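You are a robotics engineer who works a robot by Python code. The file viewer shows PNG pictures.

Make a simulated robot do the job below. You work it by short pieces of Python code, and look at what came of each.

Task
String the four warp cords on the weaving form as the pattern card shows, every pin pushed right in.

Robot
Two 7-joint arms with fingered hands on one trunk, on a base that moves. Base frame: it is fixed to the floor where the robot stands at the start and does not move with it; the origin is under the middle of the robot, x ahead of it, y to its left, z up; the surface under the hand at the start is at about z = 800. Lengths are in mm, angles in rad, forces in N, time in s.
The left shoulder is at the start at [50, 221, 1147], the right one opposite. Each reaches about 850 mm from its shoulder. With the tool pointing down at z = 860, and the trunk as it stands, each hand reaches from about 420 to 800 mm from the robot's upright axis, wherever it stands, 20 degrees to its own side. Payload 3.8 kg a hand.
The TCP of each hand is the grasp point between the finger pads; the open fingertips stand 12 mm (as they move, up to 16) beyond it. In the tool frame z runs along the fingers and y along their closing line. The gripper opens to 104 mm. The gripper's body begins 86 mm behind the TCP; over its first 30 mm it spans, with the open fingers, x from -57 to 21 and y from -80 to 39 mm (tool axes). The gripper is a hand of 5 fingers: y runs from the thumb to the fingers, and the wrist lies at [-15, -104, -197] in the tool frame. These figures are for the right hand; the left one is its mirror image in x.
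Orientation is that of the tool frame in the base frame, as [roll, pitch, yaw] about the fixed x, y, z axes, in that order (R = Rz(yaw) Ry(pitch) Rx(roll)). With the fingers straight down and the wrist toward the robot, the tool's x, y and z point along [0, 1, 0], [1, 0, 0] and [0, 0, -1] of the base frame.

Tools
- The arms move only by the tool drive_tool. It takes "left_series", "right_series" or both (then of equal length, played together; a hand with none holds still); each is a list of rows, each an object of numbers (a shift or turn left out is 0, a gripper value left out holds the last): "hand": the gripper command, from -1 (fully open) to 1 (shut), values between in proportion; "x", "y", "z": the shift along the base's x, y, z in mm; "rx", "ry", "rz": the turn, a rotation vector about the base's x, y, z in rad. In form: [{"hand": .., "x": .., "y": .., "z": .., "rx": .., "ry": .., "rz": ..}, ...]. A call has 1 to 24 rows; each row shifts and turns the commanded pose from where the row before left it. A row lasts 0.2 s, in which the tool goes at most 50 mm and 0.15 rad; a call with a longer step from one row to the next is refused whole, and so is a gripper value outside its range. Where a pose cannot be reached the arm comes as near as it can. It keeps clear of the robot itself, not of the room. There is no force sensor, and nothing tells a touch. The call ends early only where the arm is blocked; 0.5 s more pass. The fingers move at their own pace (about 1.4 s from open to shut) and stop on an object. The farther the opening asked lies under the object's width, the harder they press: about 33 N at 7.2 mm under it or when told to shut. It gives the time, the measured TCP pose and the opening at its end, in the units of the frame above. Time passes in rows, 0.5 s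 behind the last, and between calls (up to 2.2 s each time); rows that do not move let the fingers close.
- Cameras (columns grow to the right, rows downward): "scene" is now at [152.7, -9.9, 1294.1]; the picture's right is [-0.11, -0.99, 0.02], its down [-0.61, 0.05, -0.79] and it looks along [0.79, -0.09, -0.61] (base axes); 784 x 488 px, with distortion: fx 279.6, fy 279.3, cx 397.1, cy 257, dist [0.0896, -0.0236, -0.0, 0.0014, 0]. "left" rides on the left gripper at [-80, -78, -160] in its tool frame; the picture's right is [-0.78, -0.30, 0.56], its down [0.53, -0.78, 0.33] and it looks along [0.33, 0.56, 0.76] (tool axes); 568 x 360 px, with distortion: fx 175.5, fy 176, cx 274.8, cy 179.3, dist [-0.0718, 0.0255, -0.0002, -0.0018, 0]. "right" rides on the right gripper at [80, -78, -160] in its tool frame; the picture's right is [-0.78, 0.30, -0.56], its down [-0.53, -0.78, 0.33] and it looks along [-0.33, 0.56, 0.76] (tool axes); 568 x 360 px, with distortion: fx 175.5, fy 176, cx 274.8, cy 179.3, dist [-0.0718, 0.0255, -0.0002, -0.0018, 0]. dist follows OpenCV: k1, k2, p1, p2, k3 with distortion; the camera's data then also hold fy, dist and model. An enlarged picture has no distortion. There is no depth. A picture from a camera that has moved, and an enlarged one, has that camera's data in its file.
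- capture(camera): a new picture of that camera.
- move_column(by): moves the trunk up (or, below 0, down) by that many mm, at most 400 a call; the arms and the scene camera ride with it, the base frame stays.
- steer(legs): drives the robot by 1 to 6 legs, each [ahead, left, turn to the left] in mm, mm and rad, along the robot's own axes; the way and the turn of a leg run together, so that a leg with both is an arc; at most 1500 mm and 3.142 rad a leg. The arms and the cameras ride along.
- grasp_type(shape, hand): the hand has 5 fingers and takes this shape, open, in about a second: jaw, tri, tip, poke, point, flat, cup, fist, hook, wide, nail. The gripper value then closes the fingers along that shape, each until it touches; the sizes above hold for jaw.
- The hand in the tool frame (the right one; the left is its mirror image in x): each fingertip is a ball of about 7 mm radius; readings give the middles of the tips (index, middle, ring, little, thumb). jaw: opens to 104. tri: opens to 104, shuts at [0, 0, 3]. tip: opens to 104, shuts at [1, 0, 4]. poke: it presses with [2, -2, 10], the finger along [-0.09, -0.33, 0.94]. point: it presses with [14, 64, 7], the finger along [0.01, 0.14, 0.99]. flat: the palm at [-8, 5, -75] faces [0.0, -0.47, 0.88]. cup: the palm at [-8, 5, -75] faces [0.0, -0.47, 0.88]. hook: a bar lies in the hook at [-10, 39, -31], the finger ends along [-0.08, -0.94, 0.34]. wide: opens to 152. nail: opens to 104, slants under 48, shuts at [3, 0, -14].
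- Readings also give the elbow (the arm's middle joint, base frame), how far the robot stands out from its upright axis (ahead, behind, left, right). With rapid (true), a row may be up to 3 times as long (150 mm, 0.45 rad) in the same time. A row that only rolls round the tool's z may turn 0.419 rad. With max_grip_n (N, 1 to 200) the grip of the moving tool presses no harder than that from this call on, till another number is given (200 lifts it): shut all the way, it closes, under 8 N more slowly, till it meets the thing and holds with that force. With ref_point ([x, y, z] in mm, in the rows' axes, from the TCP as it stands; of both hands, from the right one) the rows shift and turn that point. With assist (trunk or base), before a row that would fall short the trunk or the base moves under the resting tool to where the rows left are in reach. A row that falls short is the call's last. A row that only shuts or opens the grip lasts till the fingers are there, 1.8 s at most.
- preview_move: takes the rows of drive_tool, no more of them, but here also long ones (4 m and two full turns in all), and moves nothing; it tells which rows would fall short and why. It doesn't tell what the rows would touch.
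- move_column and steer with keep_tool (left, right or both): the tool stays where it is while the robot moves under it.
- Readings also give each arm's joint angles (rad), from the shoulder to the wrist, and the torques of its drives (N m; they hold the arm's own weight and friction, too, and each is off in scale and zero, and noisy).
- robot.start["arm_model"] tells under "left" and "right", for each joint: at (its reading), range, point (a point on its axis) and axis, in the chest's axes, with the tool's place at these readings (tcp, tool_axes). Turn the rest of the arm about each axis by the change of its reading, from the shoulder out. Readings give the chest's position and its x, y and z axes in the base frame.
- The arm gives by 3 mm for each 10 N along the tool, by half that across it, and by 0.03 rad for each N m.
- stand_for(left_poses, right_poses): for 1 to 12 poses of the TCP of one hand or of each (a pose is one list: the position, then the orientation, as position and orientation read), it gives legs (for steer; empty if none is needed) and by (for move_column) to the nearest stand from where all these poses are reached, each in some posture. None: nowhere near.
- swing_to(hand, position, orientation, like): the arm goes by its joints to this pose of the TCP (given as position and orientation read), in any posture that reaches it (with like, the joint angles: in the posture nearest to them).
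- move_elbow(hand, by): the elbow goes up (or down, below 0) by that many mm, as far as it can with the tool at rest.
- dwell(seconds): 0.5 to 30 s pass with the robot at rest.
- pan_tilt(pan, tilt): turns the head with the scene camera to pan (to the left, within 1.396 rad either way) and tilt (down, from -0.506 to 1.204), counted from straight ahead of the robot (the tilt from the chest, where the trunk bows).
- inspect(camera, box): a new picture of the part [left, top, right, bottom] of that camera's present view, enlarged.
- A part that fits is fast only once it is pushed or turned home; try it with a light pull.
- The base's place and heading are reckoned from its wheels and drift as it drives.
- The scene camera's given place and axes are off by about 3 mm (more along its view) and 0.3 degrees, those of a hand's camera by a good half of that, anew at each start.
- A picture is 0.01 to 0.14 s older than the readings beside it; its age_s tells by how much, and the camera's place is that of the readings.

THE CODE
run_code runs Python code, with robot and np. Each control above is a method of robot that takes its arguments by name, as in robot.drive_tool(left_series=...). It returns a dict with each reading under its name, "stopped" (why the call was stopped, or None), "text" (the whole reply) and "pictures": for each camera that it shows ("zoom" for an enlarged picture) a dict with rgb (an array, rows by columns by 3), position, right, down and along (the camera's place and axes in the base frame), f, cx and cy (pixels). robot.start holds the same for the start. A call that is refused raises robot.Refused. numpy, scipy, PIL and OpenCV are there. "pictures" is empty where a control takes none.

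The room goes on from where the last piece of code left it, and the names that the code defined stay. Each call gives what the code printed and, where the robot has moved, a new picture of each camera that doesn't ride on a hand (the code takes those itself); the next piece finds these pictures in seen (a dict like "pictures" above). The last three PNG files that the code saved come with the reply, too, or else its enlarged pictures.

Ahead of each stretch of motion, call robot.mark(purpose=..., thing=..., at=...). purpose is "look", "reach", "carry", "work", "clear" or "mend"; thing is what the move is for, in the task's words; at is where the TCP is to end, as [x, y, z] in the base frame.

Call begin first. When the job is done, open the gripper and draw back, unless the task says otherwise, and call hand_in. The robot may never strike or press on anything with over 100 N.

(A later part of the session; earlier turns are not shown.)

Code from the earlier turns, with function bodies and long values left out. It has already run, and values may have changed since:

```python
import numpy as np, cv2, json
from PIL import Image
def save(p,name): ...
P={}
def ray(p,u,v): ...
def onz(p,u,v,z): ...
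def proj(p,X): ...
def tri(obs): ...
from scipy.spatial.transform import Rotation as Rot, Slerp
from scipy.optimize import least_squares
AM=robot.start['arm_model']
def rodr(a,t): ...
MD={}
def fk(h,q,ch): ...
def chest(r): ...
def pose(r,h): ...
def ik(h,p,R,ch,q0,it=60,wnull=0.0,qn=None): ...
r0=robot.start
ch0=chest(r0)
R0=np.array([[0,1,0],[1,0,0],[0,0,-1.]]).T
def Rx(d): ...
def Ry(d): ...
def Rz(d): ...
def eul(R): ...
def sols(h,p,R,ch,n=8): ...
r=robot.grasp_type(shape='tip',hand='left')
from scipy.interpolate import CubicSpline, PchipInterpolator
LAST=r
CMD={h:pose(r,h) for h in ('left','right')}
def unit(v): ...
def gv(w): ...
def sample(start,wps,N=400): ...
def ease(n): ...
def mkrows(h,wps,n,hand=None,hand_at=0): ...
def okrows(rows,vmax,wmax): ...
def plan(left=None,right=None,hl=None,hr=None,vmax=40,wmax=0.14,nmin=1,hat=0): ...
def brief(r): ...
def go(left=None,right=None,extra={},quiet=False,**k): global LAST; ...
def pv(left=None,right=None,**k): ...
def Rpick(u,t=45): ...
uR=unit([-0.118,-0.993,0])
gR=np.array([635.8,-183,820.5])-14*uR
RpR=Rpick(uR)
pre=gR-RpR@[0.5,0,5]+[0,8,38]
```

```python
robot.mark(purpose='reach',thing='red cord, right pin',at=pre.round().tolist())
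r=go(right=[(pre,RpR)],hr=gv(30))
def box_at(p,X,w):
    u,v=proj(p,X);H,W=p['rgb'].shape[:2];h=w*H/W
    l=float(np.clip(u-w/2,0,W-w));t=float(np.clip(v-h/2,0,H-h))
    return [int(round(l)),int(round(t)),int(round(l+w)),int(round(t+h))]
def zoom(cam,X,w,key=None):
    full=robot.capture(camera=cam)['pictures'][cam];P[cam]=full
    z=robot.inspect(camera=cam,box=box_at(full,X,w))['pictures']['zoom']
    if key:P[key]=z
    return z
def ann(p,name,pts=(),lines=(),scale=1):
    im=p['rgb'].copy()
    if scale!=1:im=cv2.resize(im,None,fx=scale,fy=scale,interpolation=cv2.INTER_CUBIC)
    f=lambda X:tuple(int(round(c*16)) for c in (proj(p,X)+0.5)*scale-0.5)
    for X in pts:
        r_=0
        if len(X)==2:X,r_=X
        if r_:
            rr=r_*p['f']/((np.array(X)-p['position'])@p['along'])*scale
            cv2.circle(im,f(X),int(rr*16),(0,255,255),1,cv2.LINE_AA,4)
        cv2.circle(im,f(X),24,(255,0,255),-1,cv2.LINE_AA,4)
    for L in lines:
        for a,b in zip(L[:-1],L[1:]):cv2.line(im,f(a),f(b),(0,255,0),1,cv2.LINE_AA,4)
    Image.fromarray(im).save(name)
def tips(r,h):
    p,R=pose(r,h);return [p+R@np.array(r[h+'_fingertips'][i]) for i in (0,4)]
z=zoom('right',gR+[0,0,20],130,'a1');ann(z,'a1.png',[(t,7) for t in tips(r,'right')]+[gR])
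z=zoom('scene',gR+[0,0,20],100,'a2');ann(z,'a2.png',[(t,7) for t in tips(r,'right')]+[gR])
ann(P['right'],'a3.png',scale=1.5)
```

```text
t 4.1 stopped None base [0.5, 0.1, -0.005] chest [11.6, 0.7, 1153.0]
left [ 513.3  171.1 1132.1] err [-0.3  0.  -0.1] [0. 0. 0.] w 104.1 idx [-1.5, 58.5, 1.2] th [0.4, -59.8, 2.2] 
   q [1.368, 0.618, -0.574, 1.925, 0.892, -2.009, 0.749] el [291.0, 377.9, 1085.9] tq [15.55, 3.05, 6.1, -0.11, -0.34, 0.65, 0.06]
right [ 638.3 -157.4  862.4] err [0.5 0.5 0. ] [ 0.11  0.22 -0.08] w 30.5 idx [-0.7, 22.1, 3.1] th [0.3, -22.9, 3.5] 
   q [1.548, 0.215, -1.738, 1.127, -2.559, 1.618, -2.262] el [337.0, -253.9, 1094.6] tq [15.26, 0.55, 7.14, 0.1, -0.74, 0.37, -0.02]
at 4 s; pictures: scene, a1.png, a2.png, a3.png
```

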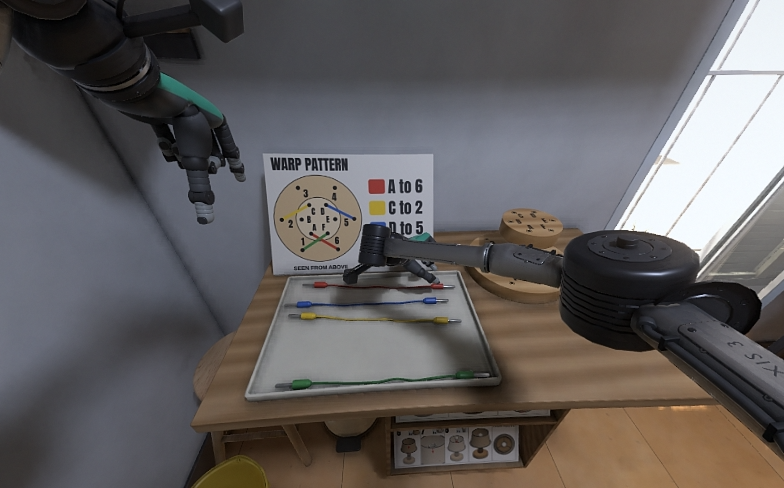

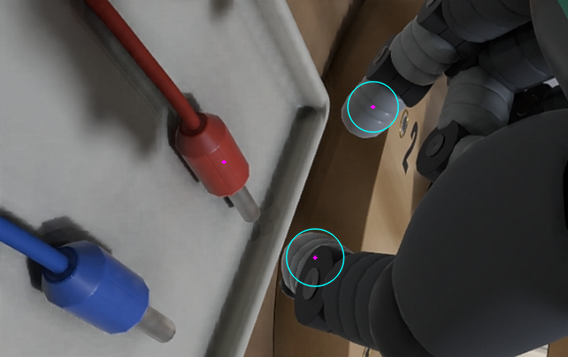

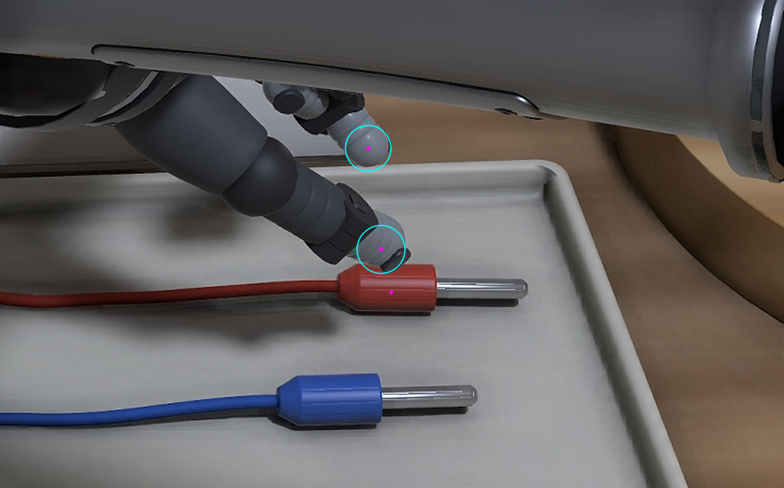

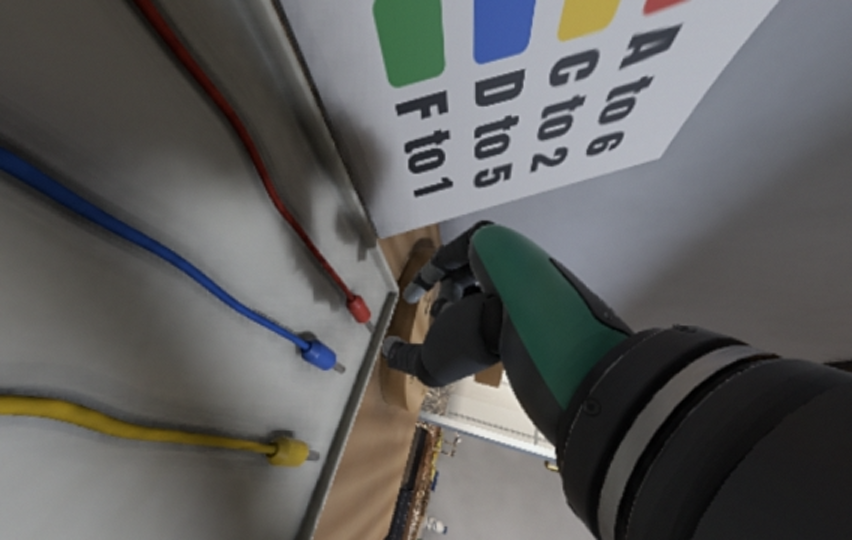

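```python
from scipy.spatial import ConvexHull
CAL={c:np.zeros(6) for c in ('scene','left','right')}
def camof(p,cal=None):
    Rc=np.array([p['right'],p['down'],p['along']]).T;Rc=Rot.from_matrix(Rc).as_matrix();o=np.array(p['position'],float)
    c=(cal or CAL).get(p.get('cam'))
    if c is not None:o=o+Rc@c[:3];Rc=Rc@Rot.from_rotvec(c[3:]/1000).as_matrix()
    return o,Rc
def projN(p,X,cal=None):
    o,Rc=camof(p,cal);c=(np.atleast_2d(X)-o)@Rc
    if p.get('dist') is not None:
        K=np.array([[p['f'],0,p['cx']],[0,p['fy'],p['cy']],[0,0,1.]])
        return cv2.projectPoints(c.reshape(-1,3),np.zeros(3),np.zeros(3),K,np.array(p['dist'],float))[0][:,0]
    return np.c_[p['cx']+p['f']*c[:,0]/c[:,2],p['cy']+p['f']*c[:,1]/c[:,2]]
def proj(p,X):return projN(p,np.array(X,float))[0]
def ray(p,u,v):
    if p.get('dist') is not None:
        K=np.array([[p['f'],0,p['cx']],[0,p['fy'],p['cy']],[0,0,1.]])
        x,y=cv2.undistortPointsIter(np.array([[[u,v]]],float),K,np.array(p['dist'],float),None,None,(3,100,1e-9))[0,0]
    else:x=(u-p['cx'])/p['f'];y=(v-p['cy'])/p['f']
    o,Rc=camof(p);return o,unit(Rc@[x,y,1])
for k in P:
    P[k]['cam']='scene' if k[0] in 'zs' or k=='a2' else ('left' if k[0]=='l' else 'right')
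def zoom(cam,X,w,key=None):
    full=robot.capture(camera=cam)['pictures'][cam];full['cam']=cam;P[cam]=full
    z=robot.inspect(camera=cam,box=box_at(full,X,w))['pictures']['zoom'];z['cam']=cam;z['r']=LAST
    if key:P[key]=z
    return z
DIM=dict(r=8.,L=24.,Lt=30.5,rn=4.,rp=3.5,Lp=28.)
def circ(c,u,r,n=40):
    a=unit(np.cross(u,[0.3,0.5,0.81]));b=np.cross(u,a);t=np.linspace(0,2*np.pi,n,endpoint=False)
    return c+r*(np.outer(np.cos(t),a)+np.outer(np.sin(t),b))
def grip_pts(s,u,D=DIM):return np.vstack([circ(s,u,D['r']),circ(s-u*D['L'],u,D['r']),circ(s-u*D['Lt'],u,D['rn'])])
def metal_pts(s,u,D=DIM):return np.vstack([circ(s,u,D['rp']),circ(s+u*(D['Lp']-2),u,D['rp']),circ(s+u*D['Lp'],u,D['rp']-1.5)])
def cmask(p,col):
    hsv=cv2.cvtColor(cv2.GaussianBlur(p['rgb'],(0,0),0.8),cv2.COLOR_RGB2HSV).astype(int);H,Sa,V=hsv[...,0],hsv[...,1],hsv[...,2]
    m={'red':((H<7)|(H>170))&(Sa>95),'yellow':(H>20)&(H<34)&(Sa>125),'blue':(H>104)&(H<124)&(Sa>110),'green':(H>52)&(H<80)&(Sa>85)}[col]
    return (m&(V>22)).astype(np.uint8)
def contour(p,col,s,u):
    m=cmask(p,col);o,Rc=camof(p);sc=p['f']/((s-o)@Rc[:,2])
    k=max(3,int(sc*6.5)|1);m=cv2.morphologyEx(m,cv2.MORPH_CLOSE,np.ones((3,3),np.uint8))
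    mo=cv2.morphologyEx(m,cv2.MORPH_OPEN,cv2.getStructuringElement(cv2.MORPH_ELLIPSE,(k,k)))
    n,lab,st,cen=cv2.connectedComponentsWithStats(mo);c0=proj(p,s-u*13)
    i=1+np.argmin(np.linalg.norm(cen[1:]-c0,axis=1))
    mm=m&cv2.dilate((lab==i).astype(np.uint8),np.ones((k//2|1,k//2|1),np.uint8))
    c=max(cv2.findContours(mm,cv2.RETR_EXTERNAL,cv2.CHAIN_APPROX_NONE)[0],key=len)[:,0].astype(float)
    return c[np.linspace(0,len(c)-1,100).astype(int)],sc
def hulld(pts2,c):
    eq=ConvexHull(pts2).equations;return (c@eq[:,:2].T+eq[:,2]).max(1)+0.5
def drawpin(p,name,pins,pts=(),scale=1):
    L=[]
    for s,u in pins:
        for X in (grip_pts(s,u),metal_pts(s,u)):
            v=ConvexHull(projN(p,X)).vertices;L.append(X[np.r_[v,v[0]]])
    ann(p,name,pts,L,scale)
def uvec(u0,ab):
    a=unit(np.cross(u0,[0.3,0.5,0.81]));b=np.cross(u0,a);return unit(u0+ab[0]*a+ab[1]*b)
def fitpin(keys,col,s0,u0,tipobs=(),zprior=None,verbose=True):
    s0=np.array(s0,float);u0=unit(u0)
    cs=[(P[k],)+contour(P[k],col,s0,u0) for k in keys]
    def f(x):
        s=s0+x[:3];u=uvec(u0,x[3:]/30);G=grip_pts(s,u)
        res=[hulld(projN(p,G),c)/sc for p,c,sc in cs]
        for k,a,b in tipobs:
            o,d=ray(P[k],a,b);res.append(np.cross(s+u*DIM['Lp']-o,d)*np.ones((10,1)));res[-1]=res[-1].ravel()
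        if zprior is not None:res.append(np.repeat([s[2]-zprior,u[2]*30],60))
        res.append(x*0.02)
        return np.concatenate(res)
    x=least_squares(f,np.zeros(5),loss='soft_l1',f_scale=1.0).x
    o=least_squares(f,x,loss='cauchy',f_scale=0.3);x=o.x
    s=s0+x[:3];u=uvec(u0,x[3:]/30)
    if verbose:print('pin',col,s.round(1),u,'med res',np.median(np.abs(o.fun[:100*len(keys)].reshape(-1,100)),axis=1).round(2))
    return s,u
s0=gR+14*uR
for ks in (['a1','a2'],['zr','rz1','lz1'],['a1','rz1'],['a1','a2','zr','rz1','lz1']): s,u=fitpin(ks,'red',s0,uR)
# dimensions
cs=[(P[k],)+contour(P[k],'red',s,u) for k in ('a2','zr')]
def f(x):
    D=dict(DIM,r=x[0],L=x[1],Lt=x[2],rn=x[3]);G=grip_pts(s+[x[4],x[5],0],uvec(u,x[6:8]*[1,1]/30),D)
    return np.r_[np.concatenate([hulld(projN(p,G),c)/sc for p,c,sc in cs]),x[6:8]]
print(least_squares(f,[8,24,30.5,4,0,0,0,0],loss='cauchy',f_scale=0.3).x)
drawpin(P['a1'],'a1.png',[(s,u)],scale=1.5);drawpin(P['a2'],'a2.png',[(s,u)],scale=1.5)
```

```text
pin red [ 636.6 -183.4  814. ] [-0.264 -0.964  0.019] med res [0.97 1.55]
pin red [ 637.  -182.2  820.2] [-0.11  -0.994 -0.011] med res [0.39 0.8  1.25]
pin red [ 638.4 -181.1  816.8] [-0.153 -0.987  0.057] med res [0.7  0.71]
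pin red [ 639.  -182.1  815.5] [-0.058 -0.985 -0.163] med res [1.38 2.56 1.4  0.45 0.77]
[ 6.917 24.235 32.223  1.807  4.799 -1.832  0.103 -2.947]
at 4 s; pictures: a1.png, a2.png
```

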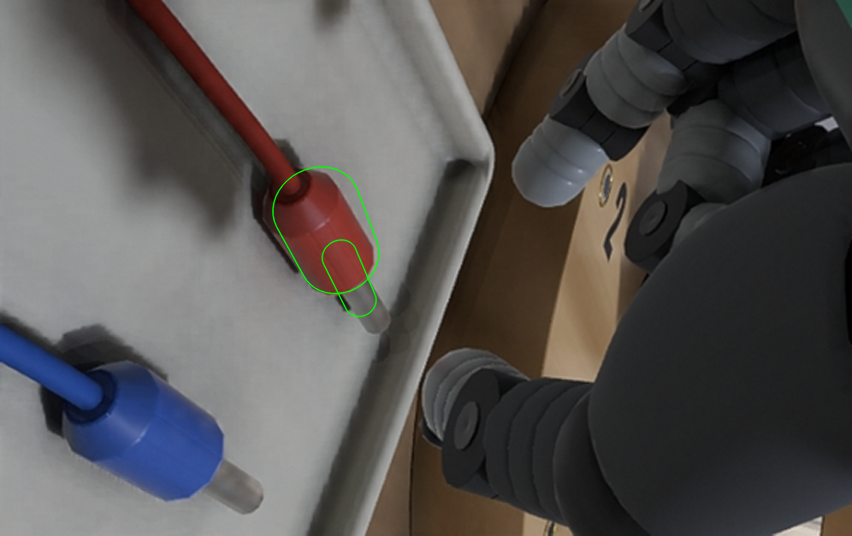

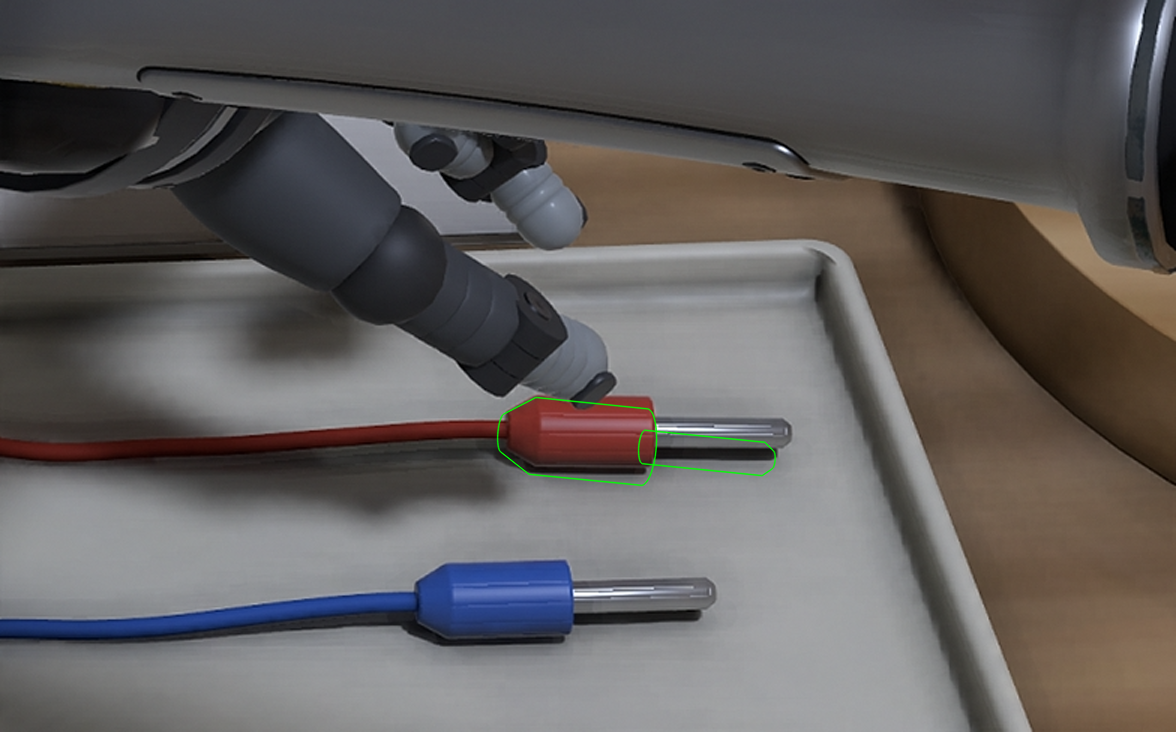

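```python
PINS={'redR':('red',[636,-183,820],[-.118,-.993,0]),'blueR':('blue',[592,-156,820],[-.07,-1,0]),'yellowR':('yellow',[533,-167.5,820],[-.14,-.99,0]),
'redL':('red',[673,130,820],[.11,.99,0]),'blueL':('blue',[611,159,820],[.057,1,0]),'yellowL':('yellow',[577,145,820],[.137,.99,0]),
'greenL':('green',[425,133.5,820],[.036,1,0]),'greenR':('green',[410.7,-182,820],[-.065,-1,0])}
PV=[('redR','zr'),('redR','rz1'),('redR','lz1'),('redR','a1'),('redR','a2'),('blueR','zr'),('blueR','rz1'),('blueR','lz1'),('blueR','a1'),('blueR','a2'),('yellowR','zr'),('yellowR','rz1'),('yellowR','lz1'),('redL','zl'),('blueL','zl'),('yellowL','zl'),('greenL','zgl')]
zoom('right',PINS['yellowR'][1],110,'b1');PV+=[('yellowR','b1')]
zoom('left',[620,140,820],100,'b2');PV+=[('redL','b2'),('blueL','b2'),('yellowL','b2')]
zoom('left',[425,120,820],95,'b3');PV+=[('greenL','b3')]
zoom('left',[660,-310,850],110,'b4')
im=np.vstack([np.hstack([P['b1']['rgb'],P['b2']['rgb']]),np.hstack([P['b3']['rgb'],P['b4']['rgb']])]);Image.fromarray(im).save('m.png')
names=list(PINS)
CS=[(n,P[k],k)+contour(P[k],PINS[n][0],np.array(PINS[n][1],float),unit(PINS[n][2])) for n,k in PV]
SO={'1':[('z2',346.5,354),('rz2',177,228.5)],'2':[('z2',211.5,259.5),('rz2',174,97.5),('a1',404,124)],'3':[('z2',247,177.5),('rz2',265,61.5)],'6':[('z2',523,348),('rz2',287,298.5)],'F':[('zt',597,291),('rz2',373,192)]}
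sn=list(SO);S0={n:tri([(P[a],u,v) for a,u,v in o])[0] for n,o in SO.items()}
def unpack(x):
    cal={'scene':x[0:6],'left':x[6:12],'right':x[12:18]};D=dict(DIM,r=x[18],L=x[19],Lt=x[20],rn=x[21]);z=x[22]
    pins={}
    for i,n in enumerate(names):
        a=x[23+3*i:26+3*i];pins[n]=(np.array([PINS[n][1][0]+a[0],PINS[n][1][1]+a[1],z]),Rz(a[2])@unit(PINS[n][2]))
    o=23+3*len(names);so={n:S0[n]+x[o+3*i:o+3*i+3] for i,n in enumerate(sn)}
    return cal,D,pins,so
def f(x,parts=False):
    cal,D,pins,so=unpack(x);res=[]
    for n,p,k,c,sc in CS:
        e=hulld(projN(p,grip_pts(*pins[n],D),cal),c)/sc
        res.append(e if parts else np.sign(e)*np.sqrt(2*(np.sqrt(1+(e/0.3)**2)-1))*0.25)
    if parts:return res
    for n in sn:
        for k,u,v in SO[n]:
            p=P[k];res.append((projN(p,so[n],cal)[0]-[u,v])/p['f']*np.linalg.norm(so[n]-p['position'])/0.5)
    res.append([(so[n][2]-so['1'][2])/0.2 for n in '236'])
    res.append(x[:18]/np.array([2,2,3,3,3,3]+[1.1,1.1,1.6,1.7,1.7,1.7]*2));res.append(x[23:47]*0.01)
    return np.concatenate(res)
x0=np.r_[np.zeros(18),7,24,31,3,820,np.zeros(3*len(names)+3*len(sn))]
o=least_squares(f,x0,diff_step=None,max_nfev=30);cal,D,pins,so=unpack(o.x)
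print(cal,D);print(pins);print(so)
print([(n,k,round(float(np.median(np.abs(e))),2)) for (n,p,k,c,sc),e in zip(CS,f(o.x,True))])
```

```text
{'scene': array([-1.527,  1.335,  1.382, -2.2  ,  2.206,  3.315]), 'left': array([-0.537,  0.617, -0.687, -1.002, -0.702,  0.224]), 'right': array([ 0.143, -0.055,  2.399,  1.343, -0.117,  0.019])} {'r': np.float64(6.823265474576839), 'L': np.float64(23.570713388669432), 'Lt': np.float64(32.318150181770115), 'rn': np.float64(2.0529859666063186), 'rp': 3.5, 'Lp': 28.0}
{'redR': (array([ 638.841, -182.762,  815.878]), array([-0.111, -0.994,  0.   ])), 'blueR': (array([ 594.256, -155.373,  815.878]), array([-0.054, -0.999,  0.   ])), 'yellowR': (array([ 534.392, -166.838,  815.878]), array([-0.134, -0.991,  0.   ])), 'redL': (array([675.598, 129.181, 815.878]), array([0.126, 0.992, 0.   ])), 'blueL': (array([613.576, 158.539, 815.878]), array([0.068, 0.998, 0.   ])), 'yellowL': (array([579.344, 144.239, 815.878]), array([0.153, 0.988, 0.   ])), 'greenL': (array([426.31 , 134.539, 815.878]), array([0.048, 0.999, 0.   ])), 'greenR': (array([ 410.7  , -182.   ,  815.878]), array([-0.065, -0.998,  0.   ]))}
{'1': array([ 616.35 , -340.945,  835.408]), '2': array([ 711.715, -292.049,  835.409]), '3': array([ 802.009, -349.602,  835.403]), '6': array([ 611.437, -448.503,  835.405]), 'F': array([ 662.87 , -422.563,  948.501])}
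[('redR', 'zr', 0.12), ('redR', 'rz1', 0.22), ('redR', 'lz1', 0.22), ('redR', 'a1', 0.39), ('redR', 'a2', 0.4), ('blueR', 'zr', 0.16), ('blueR', 'rz1', 0.19), ('blueR', 'lz1', 0.27), ('blueR', 'a1', 0.38), ('blueR', 'a2', 0.16), ('yellowR', 'zr', 0.3), ('yellowR', 'rz1', 0.18), ('yellowR', 'lz1', 0.16), ('redL', 'zl', 0.15), ('blueL', 'zl', 0.11), ('yellowL', 'zl', 0.08), ('greenL', 'zgl', 0.23), ('yellowR', 'b1', 0.45), ('redL', 'b2', 0.3), ('blueL', 'b2', 0.2), ('yellowL', 'b2', 0.14), ('greenL', 'b3', 0.22)]
at 4 s; pictures: m.png
```

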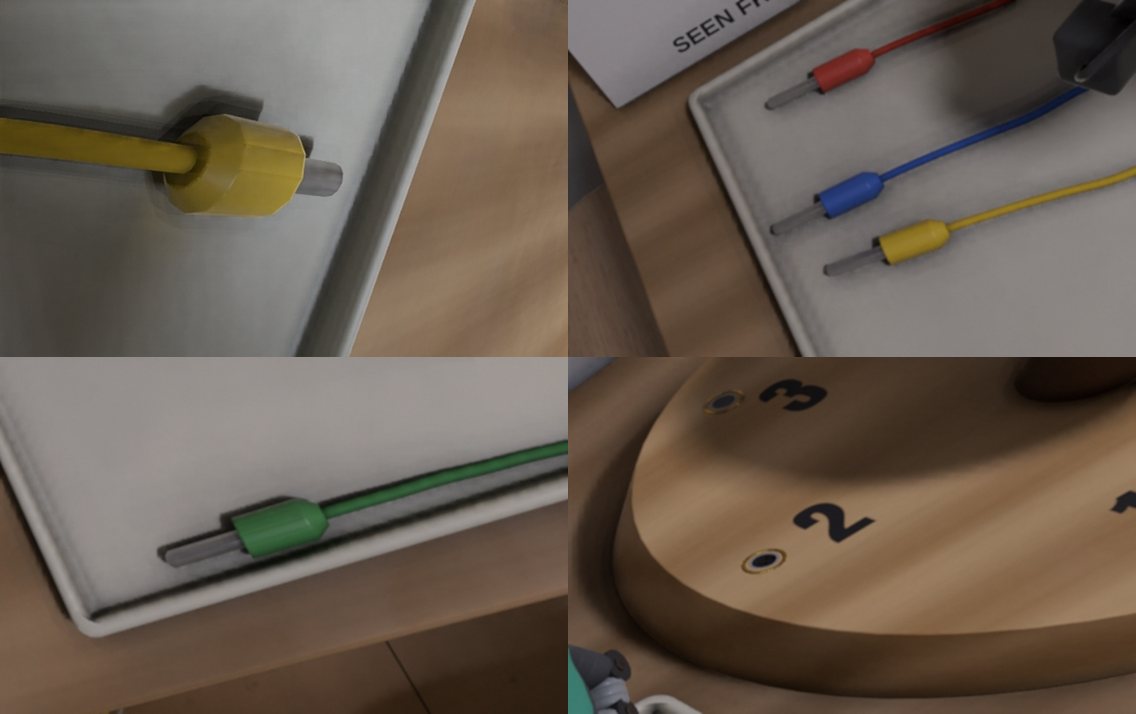

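```python
SO['2'].append(('b4',196,203.5));SO['3'].append(('b4',156,44.5))
o=least_squares(f,o.x,max_nfev=40);cal,D,pins,so=unpack(o.x)
print(cal,D);print(pins['redR']);print(so)
C=np.linalg.inv(o.jac.T@o.jac);print(np.sqrt(np.diag(C))[:26].round(2))
for n in sn:print(n,[(k,(projN(P[k],so[n],cal)[0]-[u,v]).round(1)) for k,u,v in SO[n]])
CAL.update(cal);DIM.update(D)
T=[(t,7) for t in tips(LAST,'right')]
drawpin(P['a1'],'a1.png',[pins['redR'],pins['blueR']],T,scale=1.5);drawpin(P['a2'],'a2.png',[pins['redR'],pins['blueR']],T,scale=1.5)
z=zoom('left',tips(LAST,'right')[0]+[-20,0,-20],80,'b5');drawpin(z,'a3.png',[pins['redR'],pins['blueR']],T,scale=1.5)
```

```text
{'scene': array([-1.792,  1.31 ,  1.021, -2.468,  2.595,  2.803]), 'left': array([-0.446,  0.588, -0.783, -1.874, -0.937, -0.359]), 'right': array([ 0.009, -0.118,  2.646,  0.445,  0.016,  0.57 ])} {'r': np.float64(6.829136556316027), 'L': np.float64(23.563020471622387), 'Lt': np.float64(32.340984538248044), 'rn': np.float64(2.047815354892755), 'rp': 3.5, 'Lp': 28.0}
(array([ 638.886, -182.873,  815.627]), array([-0.111, -0.994,  0.   ]))
{'1': array([ 615.909, -340.874,  835.781]), '2': array([ 711.096, -291.952,  835.718]), '3': array([ 800.913, -349.725,  835.836]), '6': array([ 610.949, -448.345,  835.783]), 'F': array([ 661.902, -421.972,  949.232])}
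[1.1  1.07 1.21 1.44 1.46 1.   0.89 0.85 0.95 1.19 1.39 1.24 0.72 0.84 0.78 1.19 1.11 1.03 0.04 0.28 0.23 0.22 0.52 0.91 0.65 0.63]
1 [('z2', array([0.1, 0.1])), ('rz2', array([ 0. , -0.1]))]
2 [('z2', array([0.5, 0.1])), ('rz2', array([-0.6, -0.1])), ('a1', array([0.7, 0.4])), ('b4', array([-0.2, -0.3]))]
3 [('z2', array([0.8, 0.3])), ('rz2', array([-0.1,  0. ])), ('b4', array([-0.3,  0. ]))]
6 [('z2', array([-0.3,  0. ])), ('rz2', array([0.2, 0.3]))]
F [('zt', array([0.4, 0.1])), ('rz2', array([-0.1, -0.2]))]
at 4 s; pictures: a1.png, a2.png, a3.png
```

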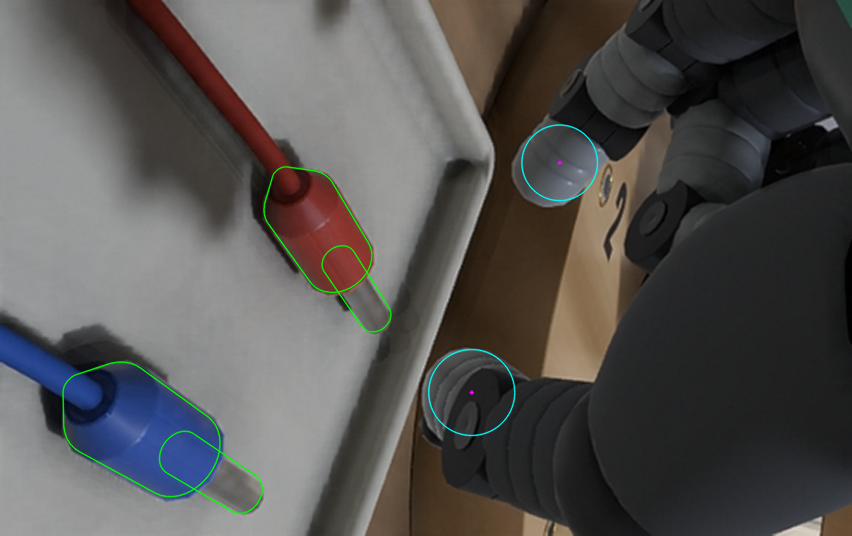

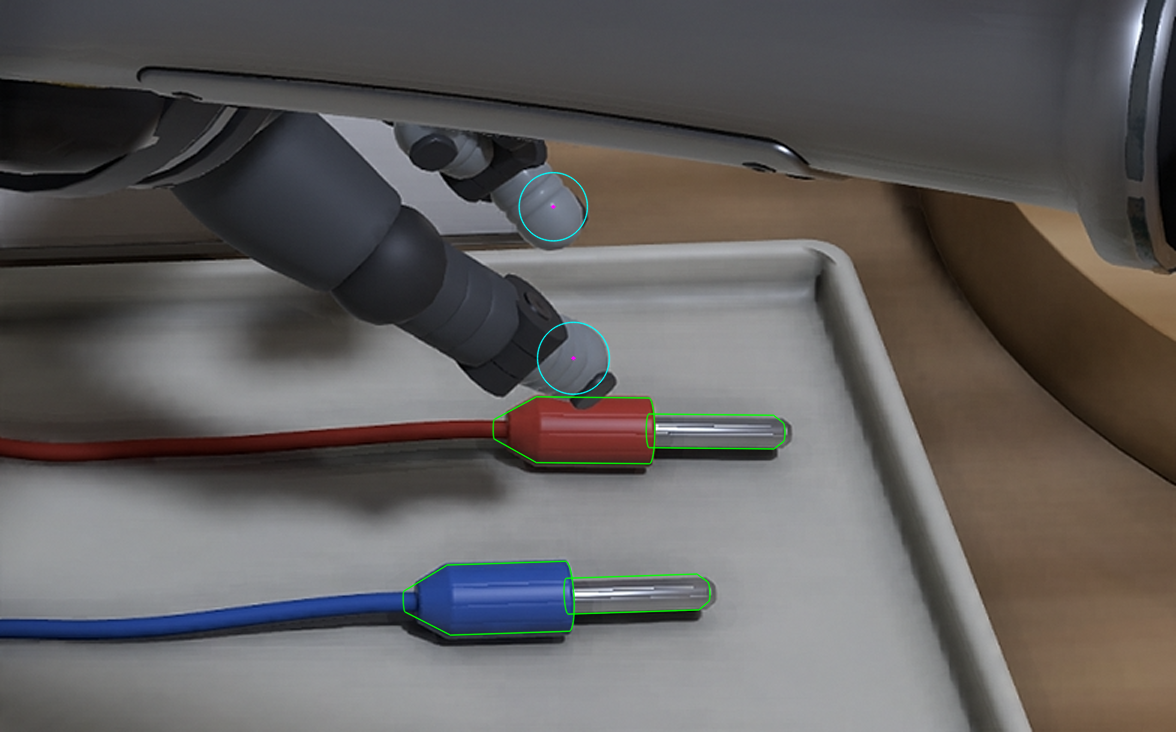

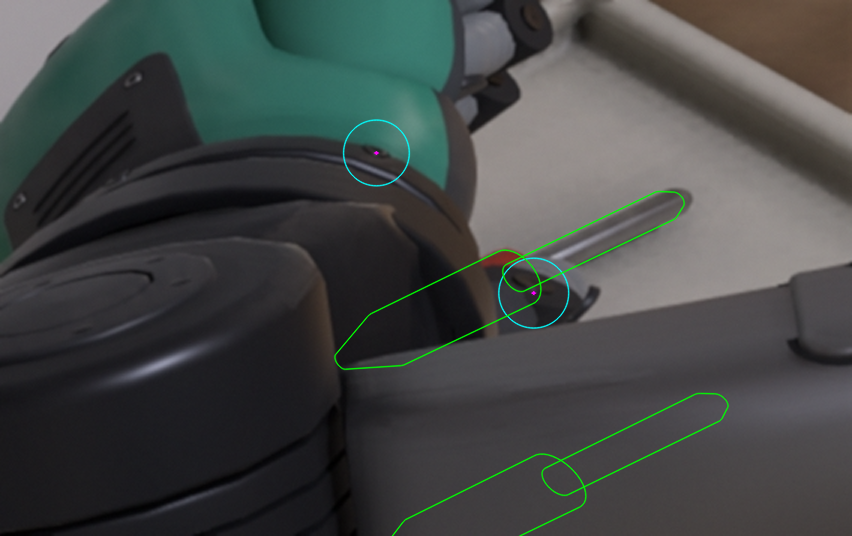

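```python
DIM.update(r=6.9,L=24.,Lt=30.5,rn=3.6,Lp=29.)
for n in names[:-1]:PINS[n]=(PINS[n][0],)+pins[n]
s,u=pins['redR'];g=s-14*u+[0,0,1.4]
RpR=Rpick(u);tp=g-RpR@[0,-0.3,3.5]
robot.mark(purpose='reach',thing='red cord, right pin',at=tp.round().tolist())
r=go(right=[(tp,RpR)],vmax=14)
def look(h,pins,X,wh=110,ws=80,extra=(),other=None):
    T=[(t,7) for t in tips(LAST,h)]+list(extra)
    z=zoom(h,X,wh,'h');drawpin(z,'a1.png',pins,T,scale=1.5)
    z=zoom('scene',X,ws,'s');drawpin(z,'a2.png',pins,T,scale=1.25)
    if other:
        z=zoom('left' if h=='right' else 'right',X,other,'o');drawpin(z,'a3.png',pins,T,scale=1.5)
look('right',[pins['redR']],g)
print(tips(r,'right'))
```

```text
t 5.5 stopped None base [0.5, 0.1, -0.005] chest [11.9, 0.7, 1153.0]
left [ 513.5  171.2 1132.2] err [-0.1  0.1  0. ] [0. 0. 0.] w 104.1 idx [-1.5, 58.5, 1.2] th [0.4, -59.8, 2.2] 
   q [1.368, 0.618, -0.574, 1.925, 0.892, -2.009, 0.749] el [292.8, 377.6, 1088.3] tq [15.28, 2.17, 5.76, -0.16, -0.39, 0.7, 0.12]
right [ 642.1 -165.6  818.8] err [ 1.1  0.9 -0.7] [ 0.    0.35 -0.05] w 30.5 idx [-0.7, 22.1, 3.1] th [0.3, -22.9, 3.5] 
   q [1.485, 0.19, -1.777, 1.038, -2.587, 1.529, -2.236] el [333.9, -249.6, 1077.2] tq [14.58, -0.54, 6.04, -0.1, -0.64, 0.45, 0.0]
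[array([ 663.751, -170.737,  816.97 ]), array([ 619.075, -165.292,  816.254])]
at 5 s; pictures: scene, a1.png, a2.png
```

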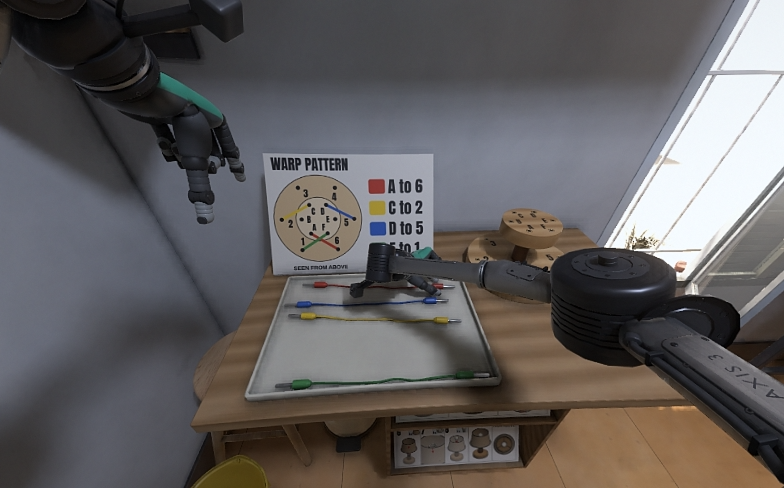

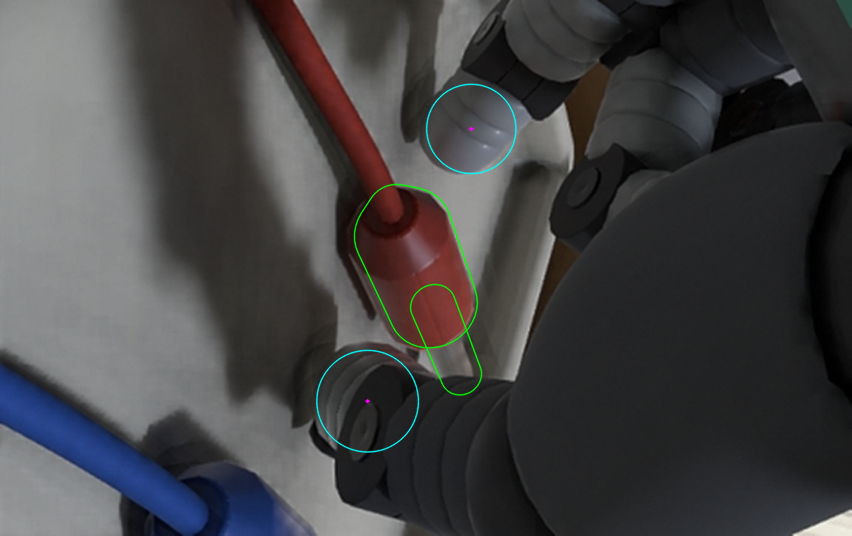

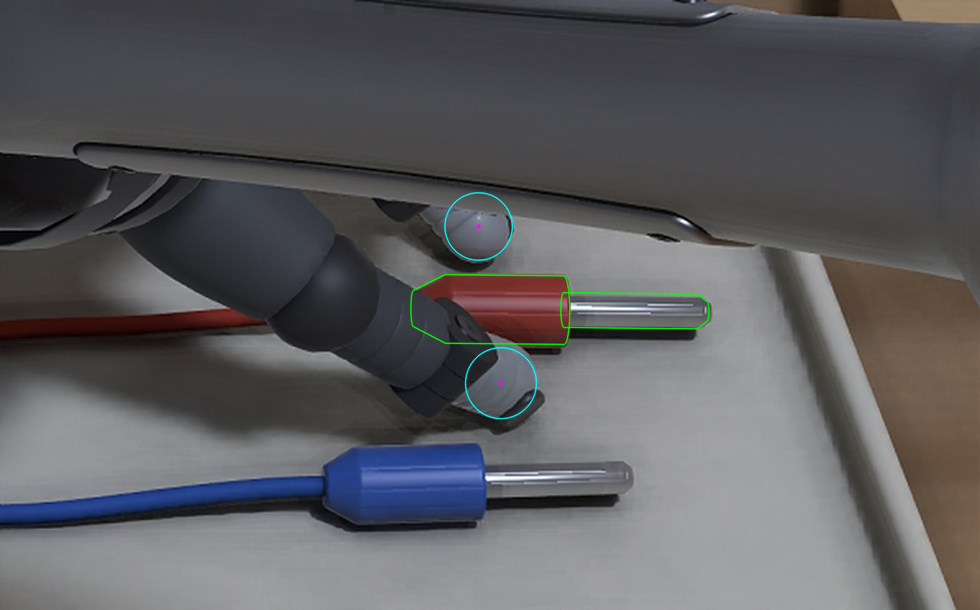

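```python
def grip(h,v,n=None):
    global LAST
    k={h+'_series':[{'hand':v}]}
    if n:k['max_grip_n']=n
    LAST=robot.drive_tool(**k);brief(LAST);return LAST
r=grip('right',1.0,22)
look('right',[pins['redR']],g)
print(tips(r,'right'))
```

```text
t 6.6 stopped None base [0.5, 0.1, -0.005] chest [11.7, 0.8, 1153.0]
left [ 513.3  171.3 1132.2] err [-0.3  0.2  0. ] [0. 0. 0.] w 104.1 idx [-1.5, 58.5, 1.2] th [0.4, -59.8, 2.2] 
   q [1.368, 0.618, -0.574, 1.925, 0.892, -2.009, 0.749] el [292.8, 377.6, 1088.3] tq [15.19, 2.5, 6.09, -0.31, -0.4, 0.69, 0.06]
right [ 642.  -165.1  819.2] err [ 1.   1.4 -0.3] [0.15 0.09 0.14] w 7.9 idx [0.5, 13.4, 4.9] th [0.4, -13.8, 3.4] 
   q [1.485, 0.19, -1.777, 1.04, -2.587, 1.529, -2.234] el [333.9, -249.6, 1077.2] tq [14.66, -0.29, 6.08, -0.42, -0.52, 0.59, -0.06]
[array([ 654.978, -169.636,  815.35 ]), array([ 628.047, -165.706,  816.533])]
at 7 s; pictures: scene, a1.png, a2.png
```

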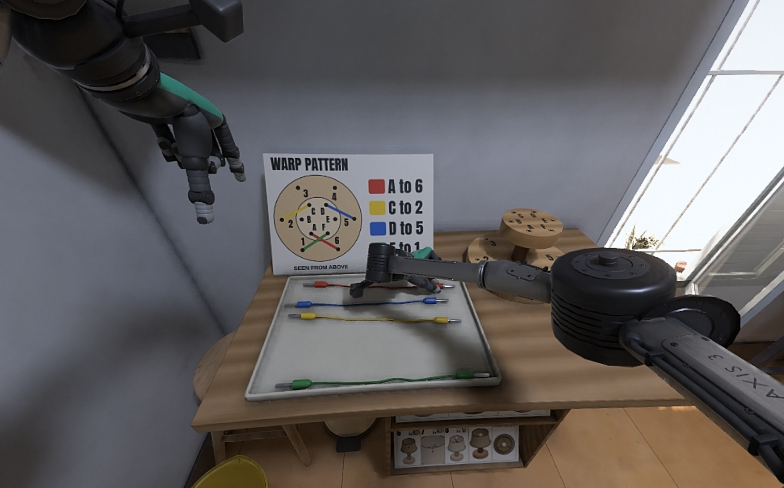

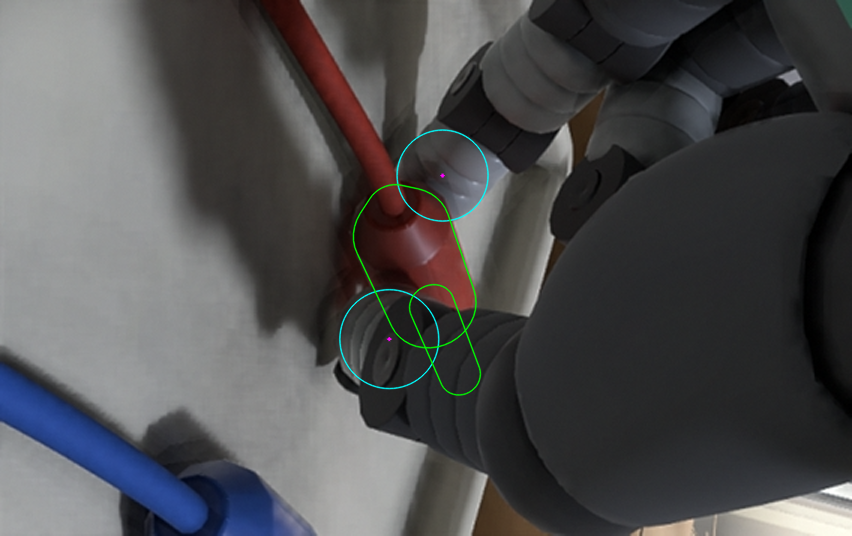

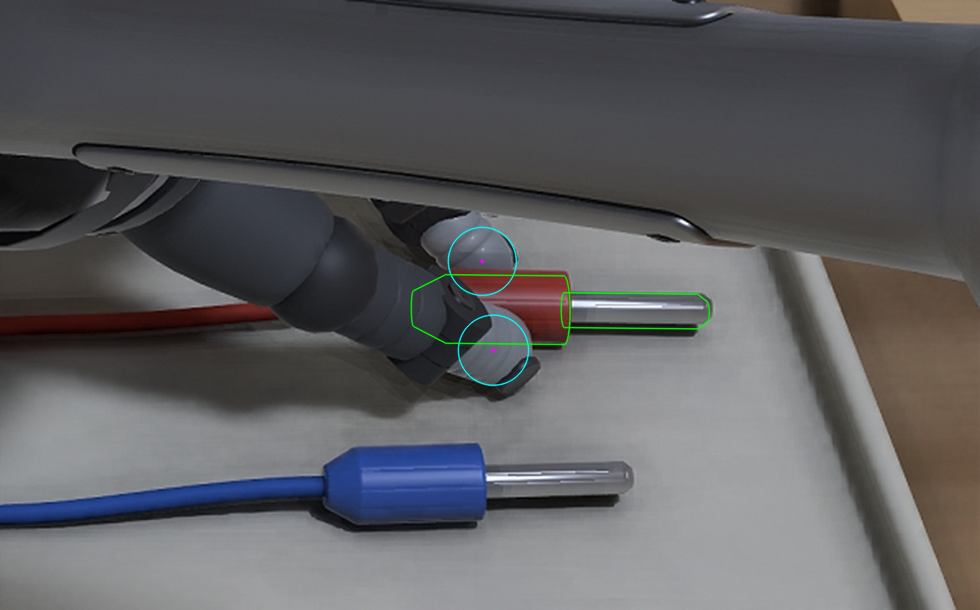

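```python
def intool(r,h,s,u):
    p,R=pose(r,h);return R.T@(s-p),R.T@u
HELD={'right':intool(r,'right',pins['redR'][0]+[0.8,0,0],pins['redR'][1])}
def held(h,r=None):
    p,R=pose(r or LAST,h);return p+R@HELD[h][0],R@HELD[h][1]
robot.mark(purpose='carry',thing='red cord',at=[640,20,1090])
p1=tp+[1,10,45]
r=go(right=[(tp+[0,1,12],RpR),(p1,Rx(10)@RpR)],vmax=20)
look('right',[held('right')],held('right')[0])
```

```text
t 7.9 stopped None base [0.5, 0.1, -0.005] chest [12.0, 0.7, 1152.7]
left [ 513.5  171.2 1132. ] err [-0.1  0.1 -0.2] [-0.    0.07  0.  ] w 104.1 idx [-1.5, 58.5, 1.2] th [0.4, -59.8, 2.2] 
   q [1.372, 0.616, -0.574, 1.925, 0.892, -2.011, 0.749] el [290.8, 376.5, 1086.2] tq [15.83, 2.74, 5.86, -0.43, -0.38, 0.65, 0.1]
right [ 642.5 -156.4  865.4] err [0.5 0.1 0.9] [0.05 0.09 0.33] w 9.9 idx [2.7, 11.4, 4.2] th [0.2, -12.5, 2.6] 
   q [1.6, 0.309, -1.735, 1.215, -2.438, 1.506, -2.208] el [334.7, -282.0, 1114.2] tq [14.65, -0.06, 7.33, -0.55, -0.59, 0.37, -0.06]
at 8 s; pictures: scene, a1.png, a2.png
```

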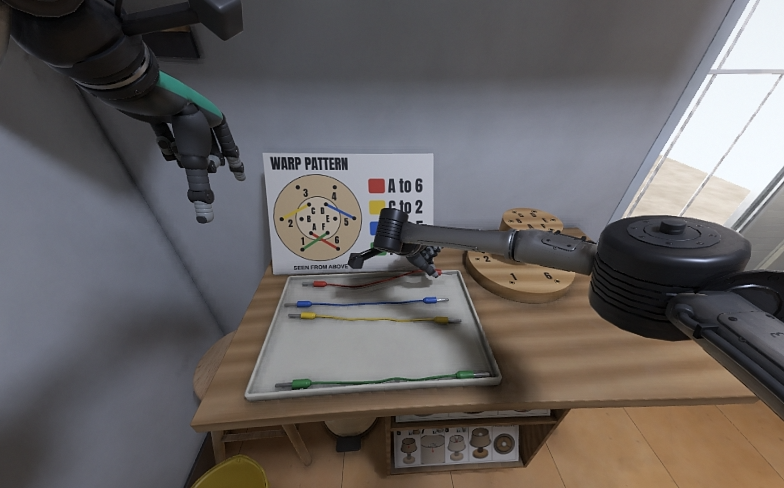

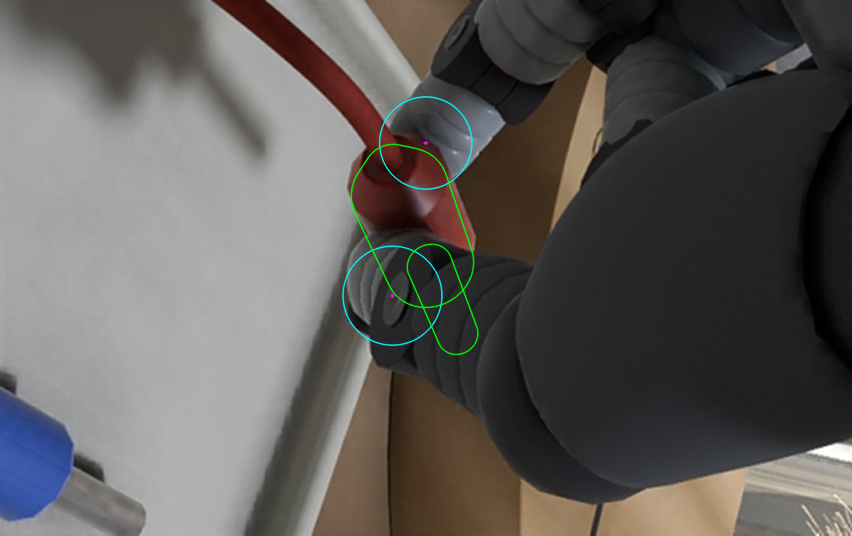

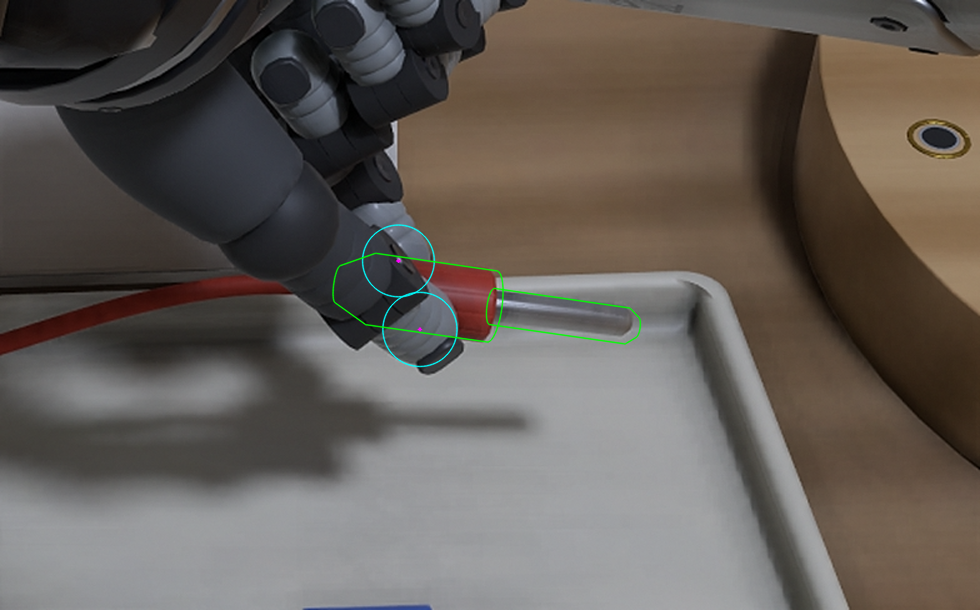

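```python
def Rlean(h,lean,az=90):
    # az: direction in which the hand leans, counted from 'toward the robot' to the hand's own side
    sg=1 if h=='right' else -1
    return Rz(sg*(az-90))@Rx(sg*lean)@R0
print(Rlean('right',45,60)[:,2],Rlean('left',45,60)[:,2])
Rw=[([645,-110,950],Rz(-5)@Rx(-10)@R0),([645,-45,1030],Rz(-3)@Rx(20)@R0),([635,0,1090],Rx(42)@R0)]
Lw=[([560,200,1050],Rlean('left',10)),([625,175,920],Rlean('left',22))]
pv(left=Lw,right=Rw,hl=gv(44),vmax=28,wmax=0.1)
```

```text
[ 0.354  0.612 -0.707] [ 0.354 -0.612 -0.707]
16 rows: every row is in reach
left fingertips at the last pose, as now bent (base frame): [[683.0, 174.0, 919.0], [621.0, 201.0, 961.0], [618.0, 219.0, 962.0], [617.0, 232.0, 963.0], [565.0, 175.0, 919.0]]
right fingertips at the last pose, as now bent (base frame): [[646.0, 5.0, 1089.0], [632.0, -45.0, 1128.0], [628.0, -61.0, 1121.0], [629.0, -74.0, 1118.0], [623.0, 2.0, 1089.0]]
at 8 s; pictures: scene
```

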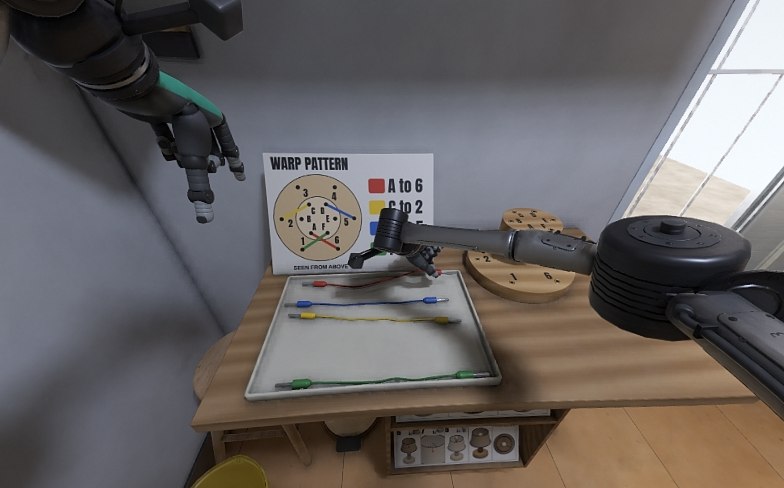

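```python
def handballs(h,p,R,w=14):
    y=w/2+7
    B=[([0,y,3.5],7),([2,y+12,-12],9),([4,y/2+32,-33],10),([6,38,-55],10),([6,28,-80],14),
       ([0,-y,3.5],7),([0,-y-10,-10],11),([0,-y/2-25,-30],12),([0,-48,-55],19),([0,-55,-85],21),
       ([-10,-4,-45],7),([-10,12,-33],9),([-10,33,-45],10),([-26,-8,-53],7),([-27,8,-40],9),([-28,31,-52],10),([-37,-8,-58],7),([-41,5,-50],9),([-48,24,-62],10),
       ([-12,26,-82],14),([-30,22,-85],14),([-46,12,-92],13),([-16,-15,-105],36),([-15,-45,-125],40),([-15,-70,-153],45),([-15,-104,-197],62),([85,-86,-172],30),([45,-90,-175],15)]
    c=np.array([b[0] for b in B],float);rr=np.array([b[1] for b in B],float)
    if h=='left':c[:,0]*=-1
    return p+c@R.T,rr
def pathposes(h,rows):
    p,R=CMD[h];out=[]
    for r in rows:
        p=p+[r['x'],r['y'],r['z']];R=Rot.from_rotvec([r['rx'],r['ry'],r['rz']]).as_matrix()@R;out.append((p,R))
    return out
def armballs(h,p,R,q0,ch):
    q,ep,er,pts=ik(h,p,R,ch,q0)
    c,rr=handballs(h,p,R);e,w=pts[3],pts[5]
    return np.vstack([c,[e+(w-e)*t for t in (0,.25,.5,.75)]]),np.r_[rr,65,55,50,50],q
def clear(left=None,right=None,**k):
    a=plan(left,right,**k);n=len(list(a.values())[0]);ch=chest(LAST)
    PP={h:pathposes(h,a[h+'_series']) if h+'_series' in a else [CMD[h]]*n for h in ('left','right')}
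    q={h:LAST[h+'_joint angles'] for h in PP};out=[]
    for i in range(n):
        cl,rl,q['left']=armballs('left',*PP['left'][i],q['left'],ch);cr,rr,q['right']=armballs('right',*PP['right'][i],q['right'],ch)
        out.append(int((np.linalg.norm(cl[:,None]-cr[None],axis=2)-rl[:,None]-rr[None]).min()))
    print('arm gap',out);return min(out)
if clear(left=Lw,right=Rw,vmax=28,wmax=0.1)>30:
    r=go(left=Lw,right=Rw,hl=gv(44),vmax=28,wmax=0.1)
    z=zoom('scene',[640,40,970],330,'s');ann(z,'a1.png')
    z=zoom('scene',held('right')[0],80,'s2');drawpin(z,'a2.png',[held('right')])
    P['left']=robot.capture(camera='left')['pictures']['left'];ann(P['left'],'a3.png',scale=1.5)
```

```text
arm gap [166, 162, 146, 141, 146, 145, 128, 119, 118, 124, 136, 152, 170, 161, 147, 141]
t 11.6 stopped None base [0.5, 0.1, -0.005] chest [11.9, 0.6, 1152.5]
left [624.5 174.7 919.2] err [-0.5 -0.3 -0.8] [-0.    0.08 -0.08] w 43.6 idx [-0.3, 28.7, 4.5] th [-0.2, -30.8, 3.6] 
   q [0.929, 0.688, -0.597, 1.604, 0.934, -1.194, 0.634] el [238.8, 395.8, 997.2] tq [15.63, 4.59, 6.86, 2.64, -0.1, 1.01, 0.06]
right [ 633.8    1.5 1090.5] err [-1.2  1.5  0.5] [ 0.17 -0.11  0.08] w 9.9 idx [2.7, 11.4, 4.2] th [0.7, -11.8, 1.9] 
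   q [1.545, 0.583, -1.11, 1.515, -1.876, 0.997, -2.002] el [304.2, -359.0, 1118.7] tq [14.42, 0.33, 8.63, 1.4, -0.19, -1.07, -0.08]
at 15 s; pictures: scene, a1.png, a2.png, a3.png
```

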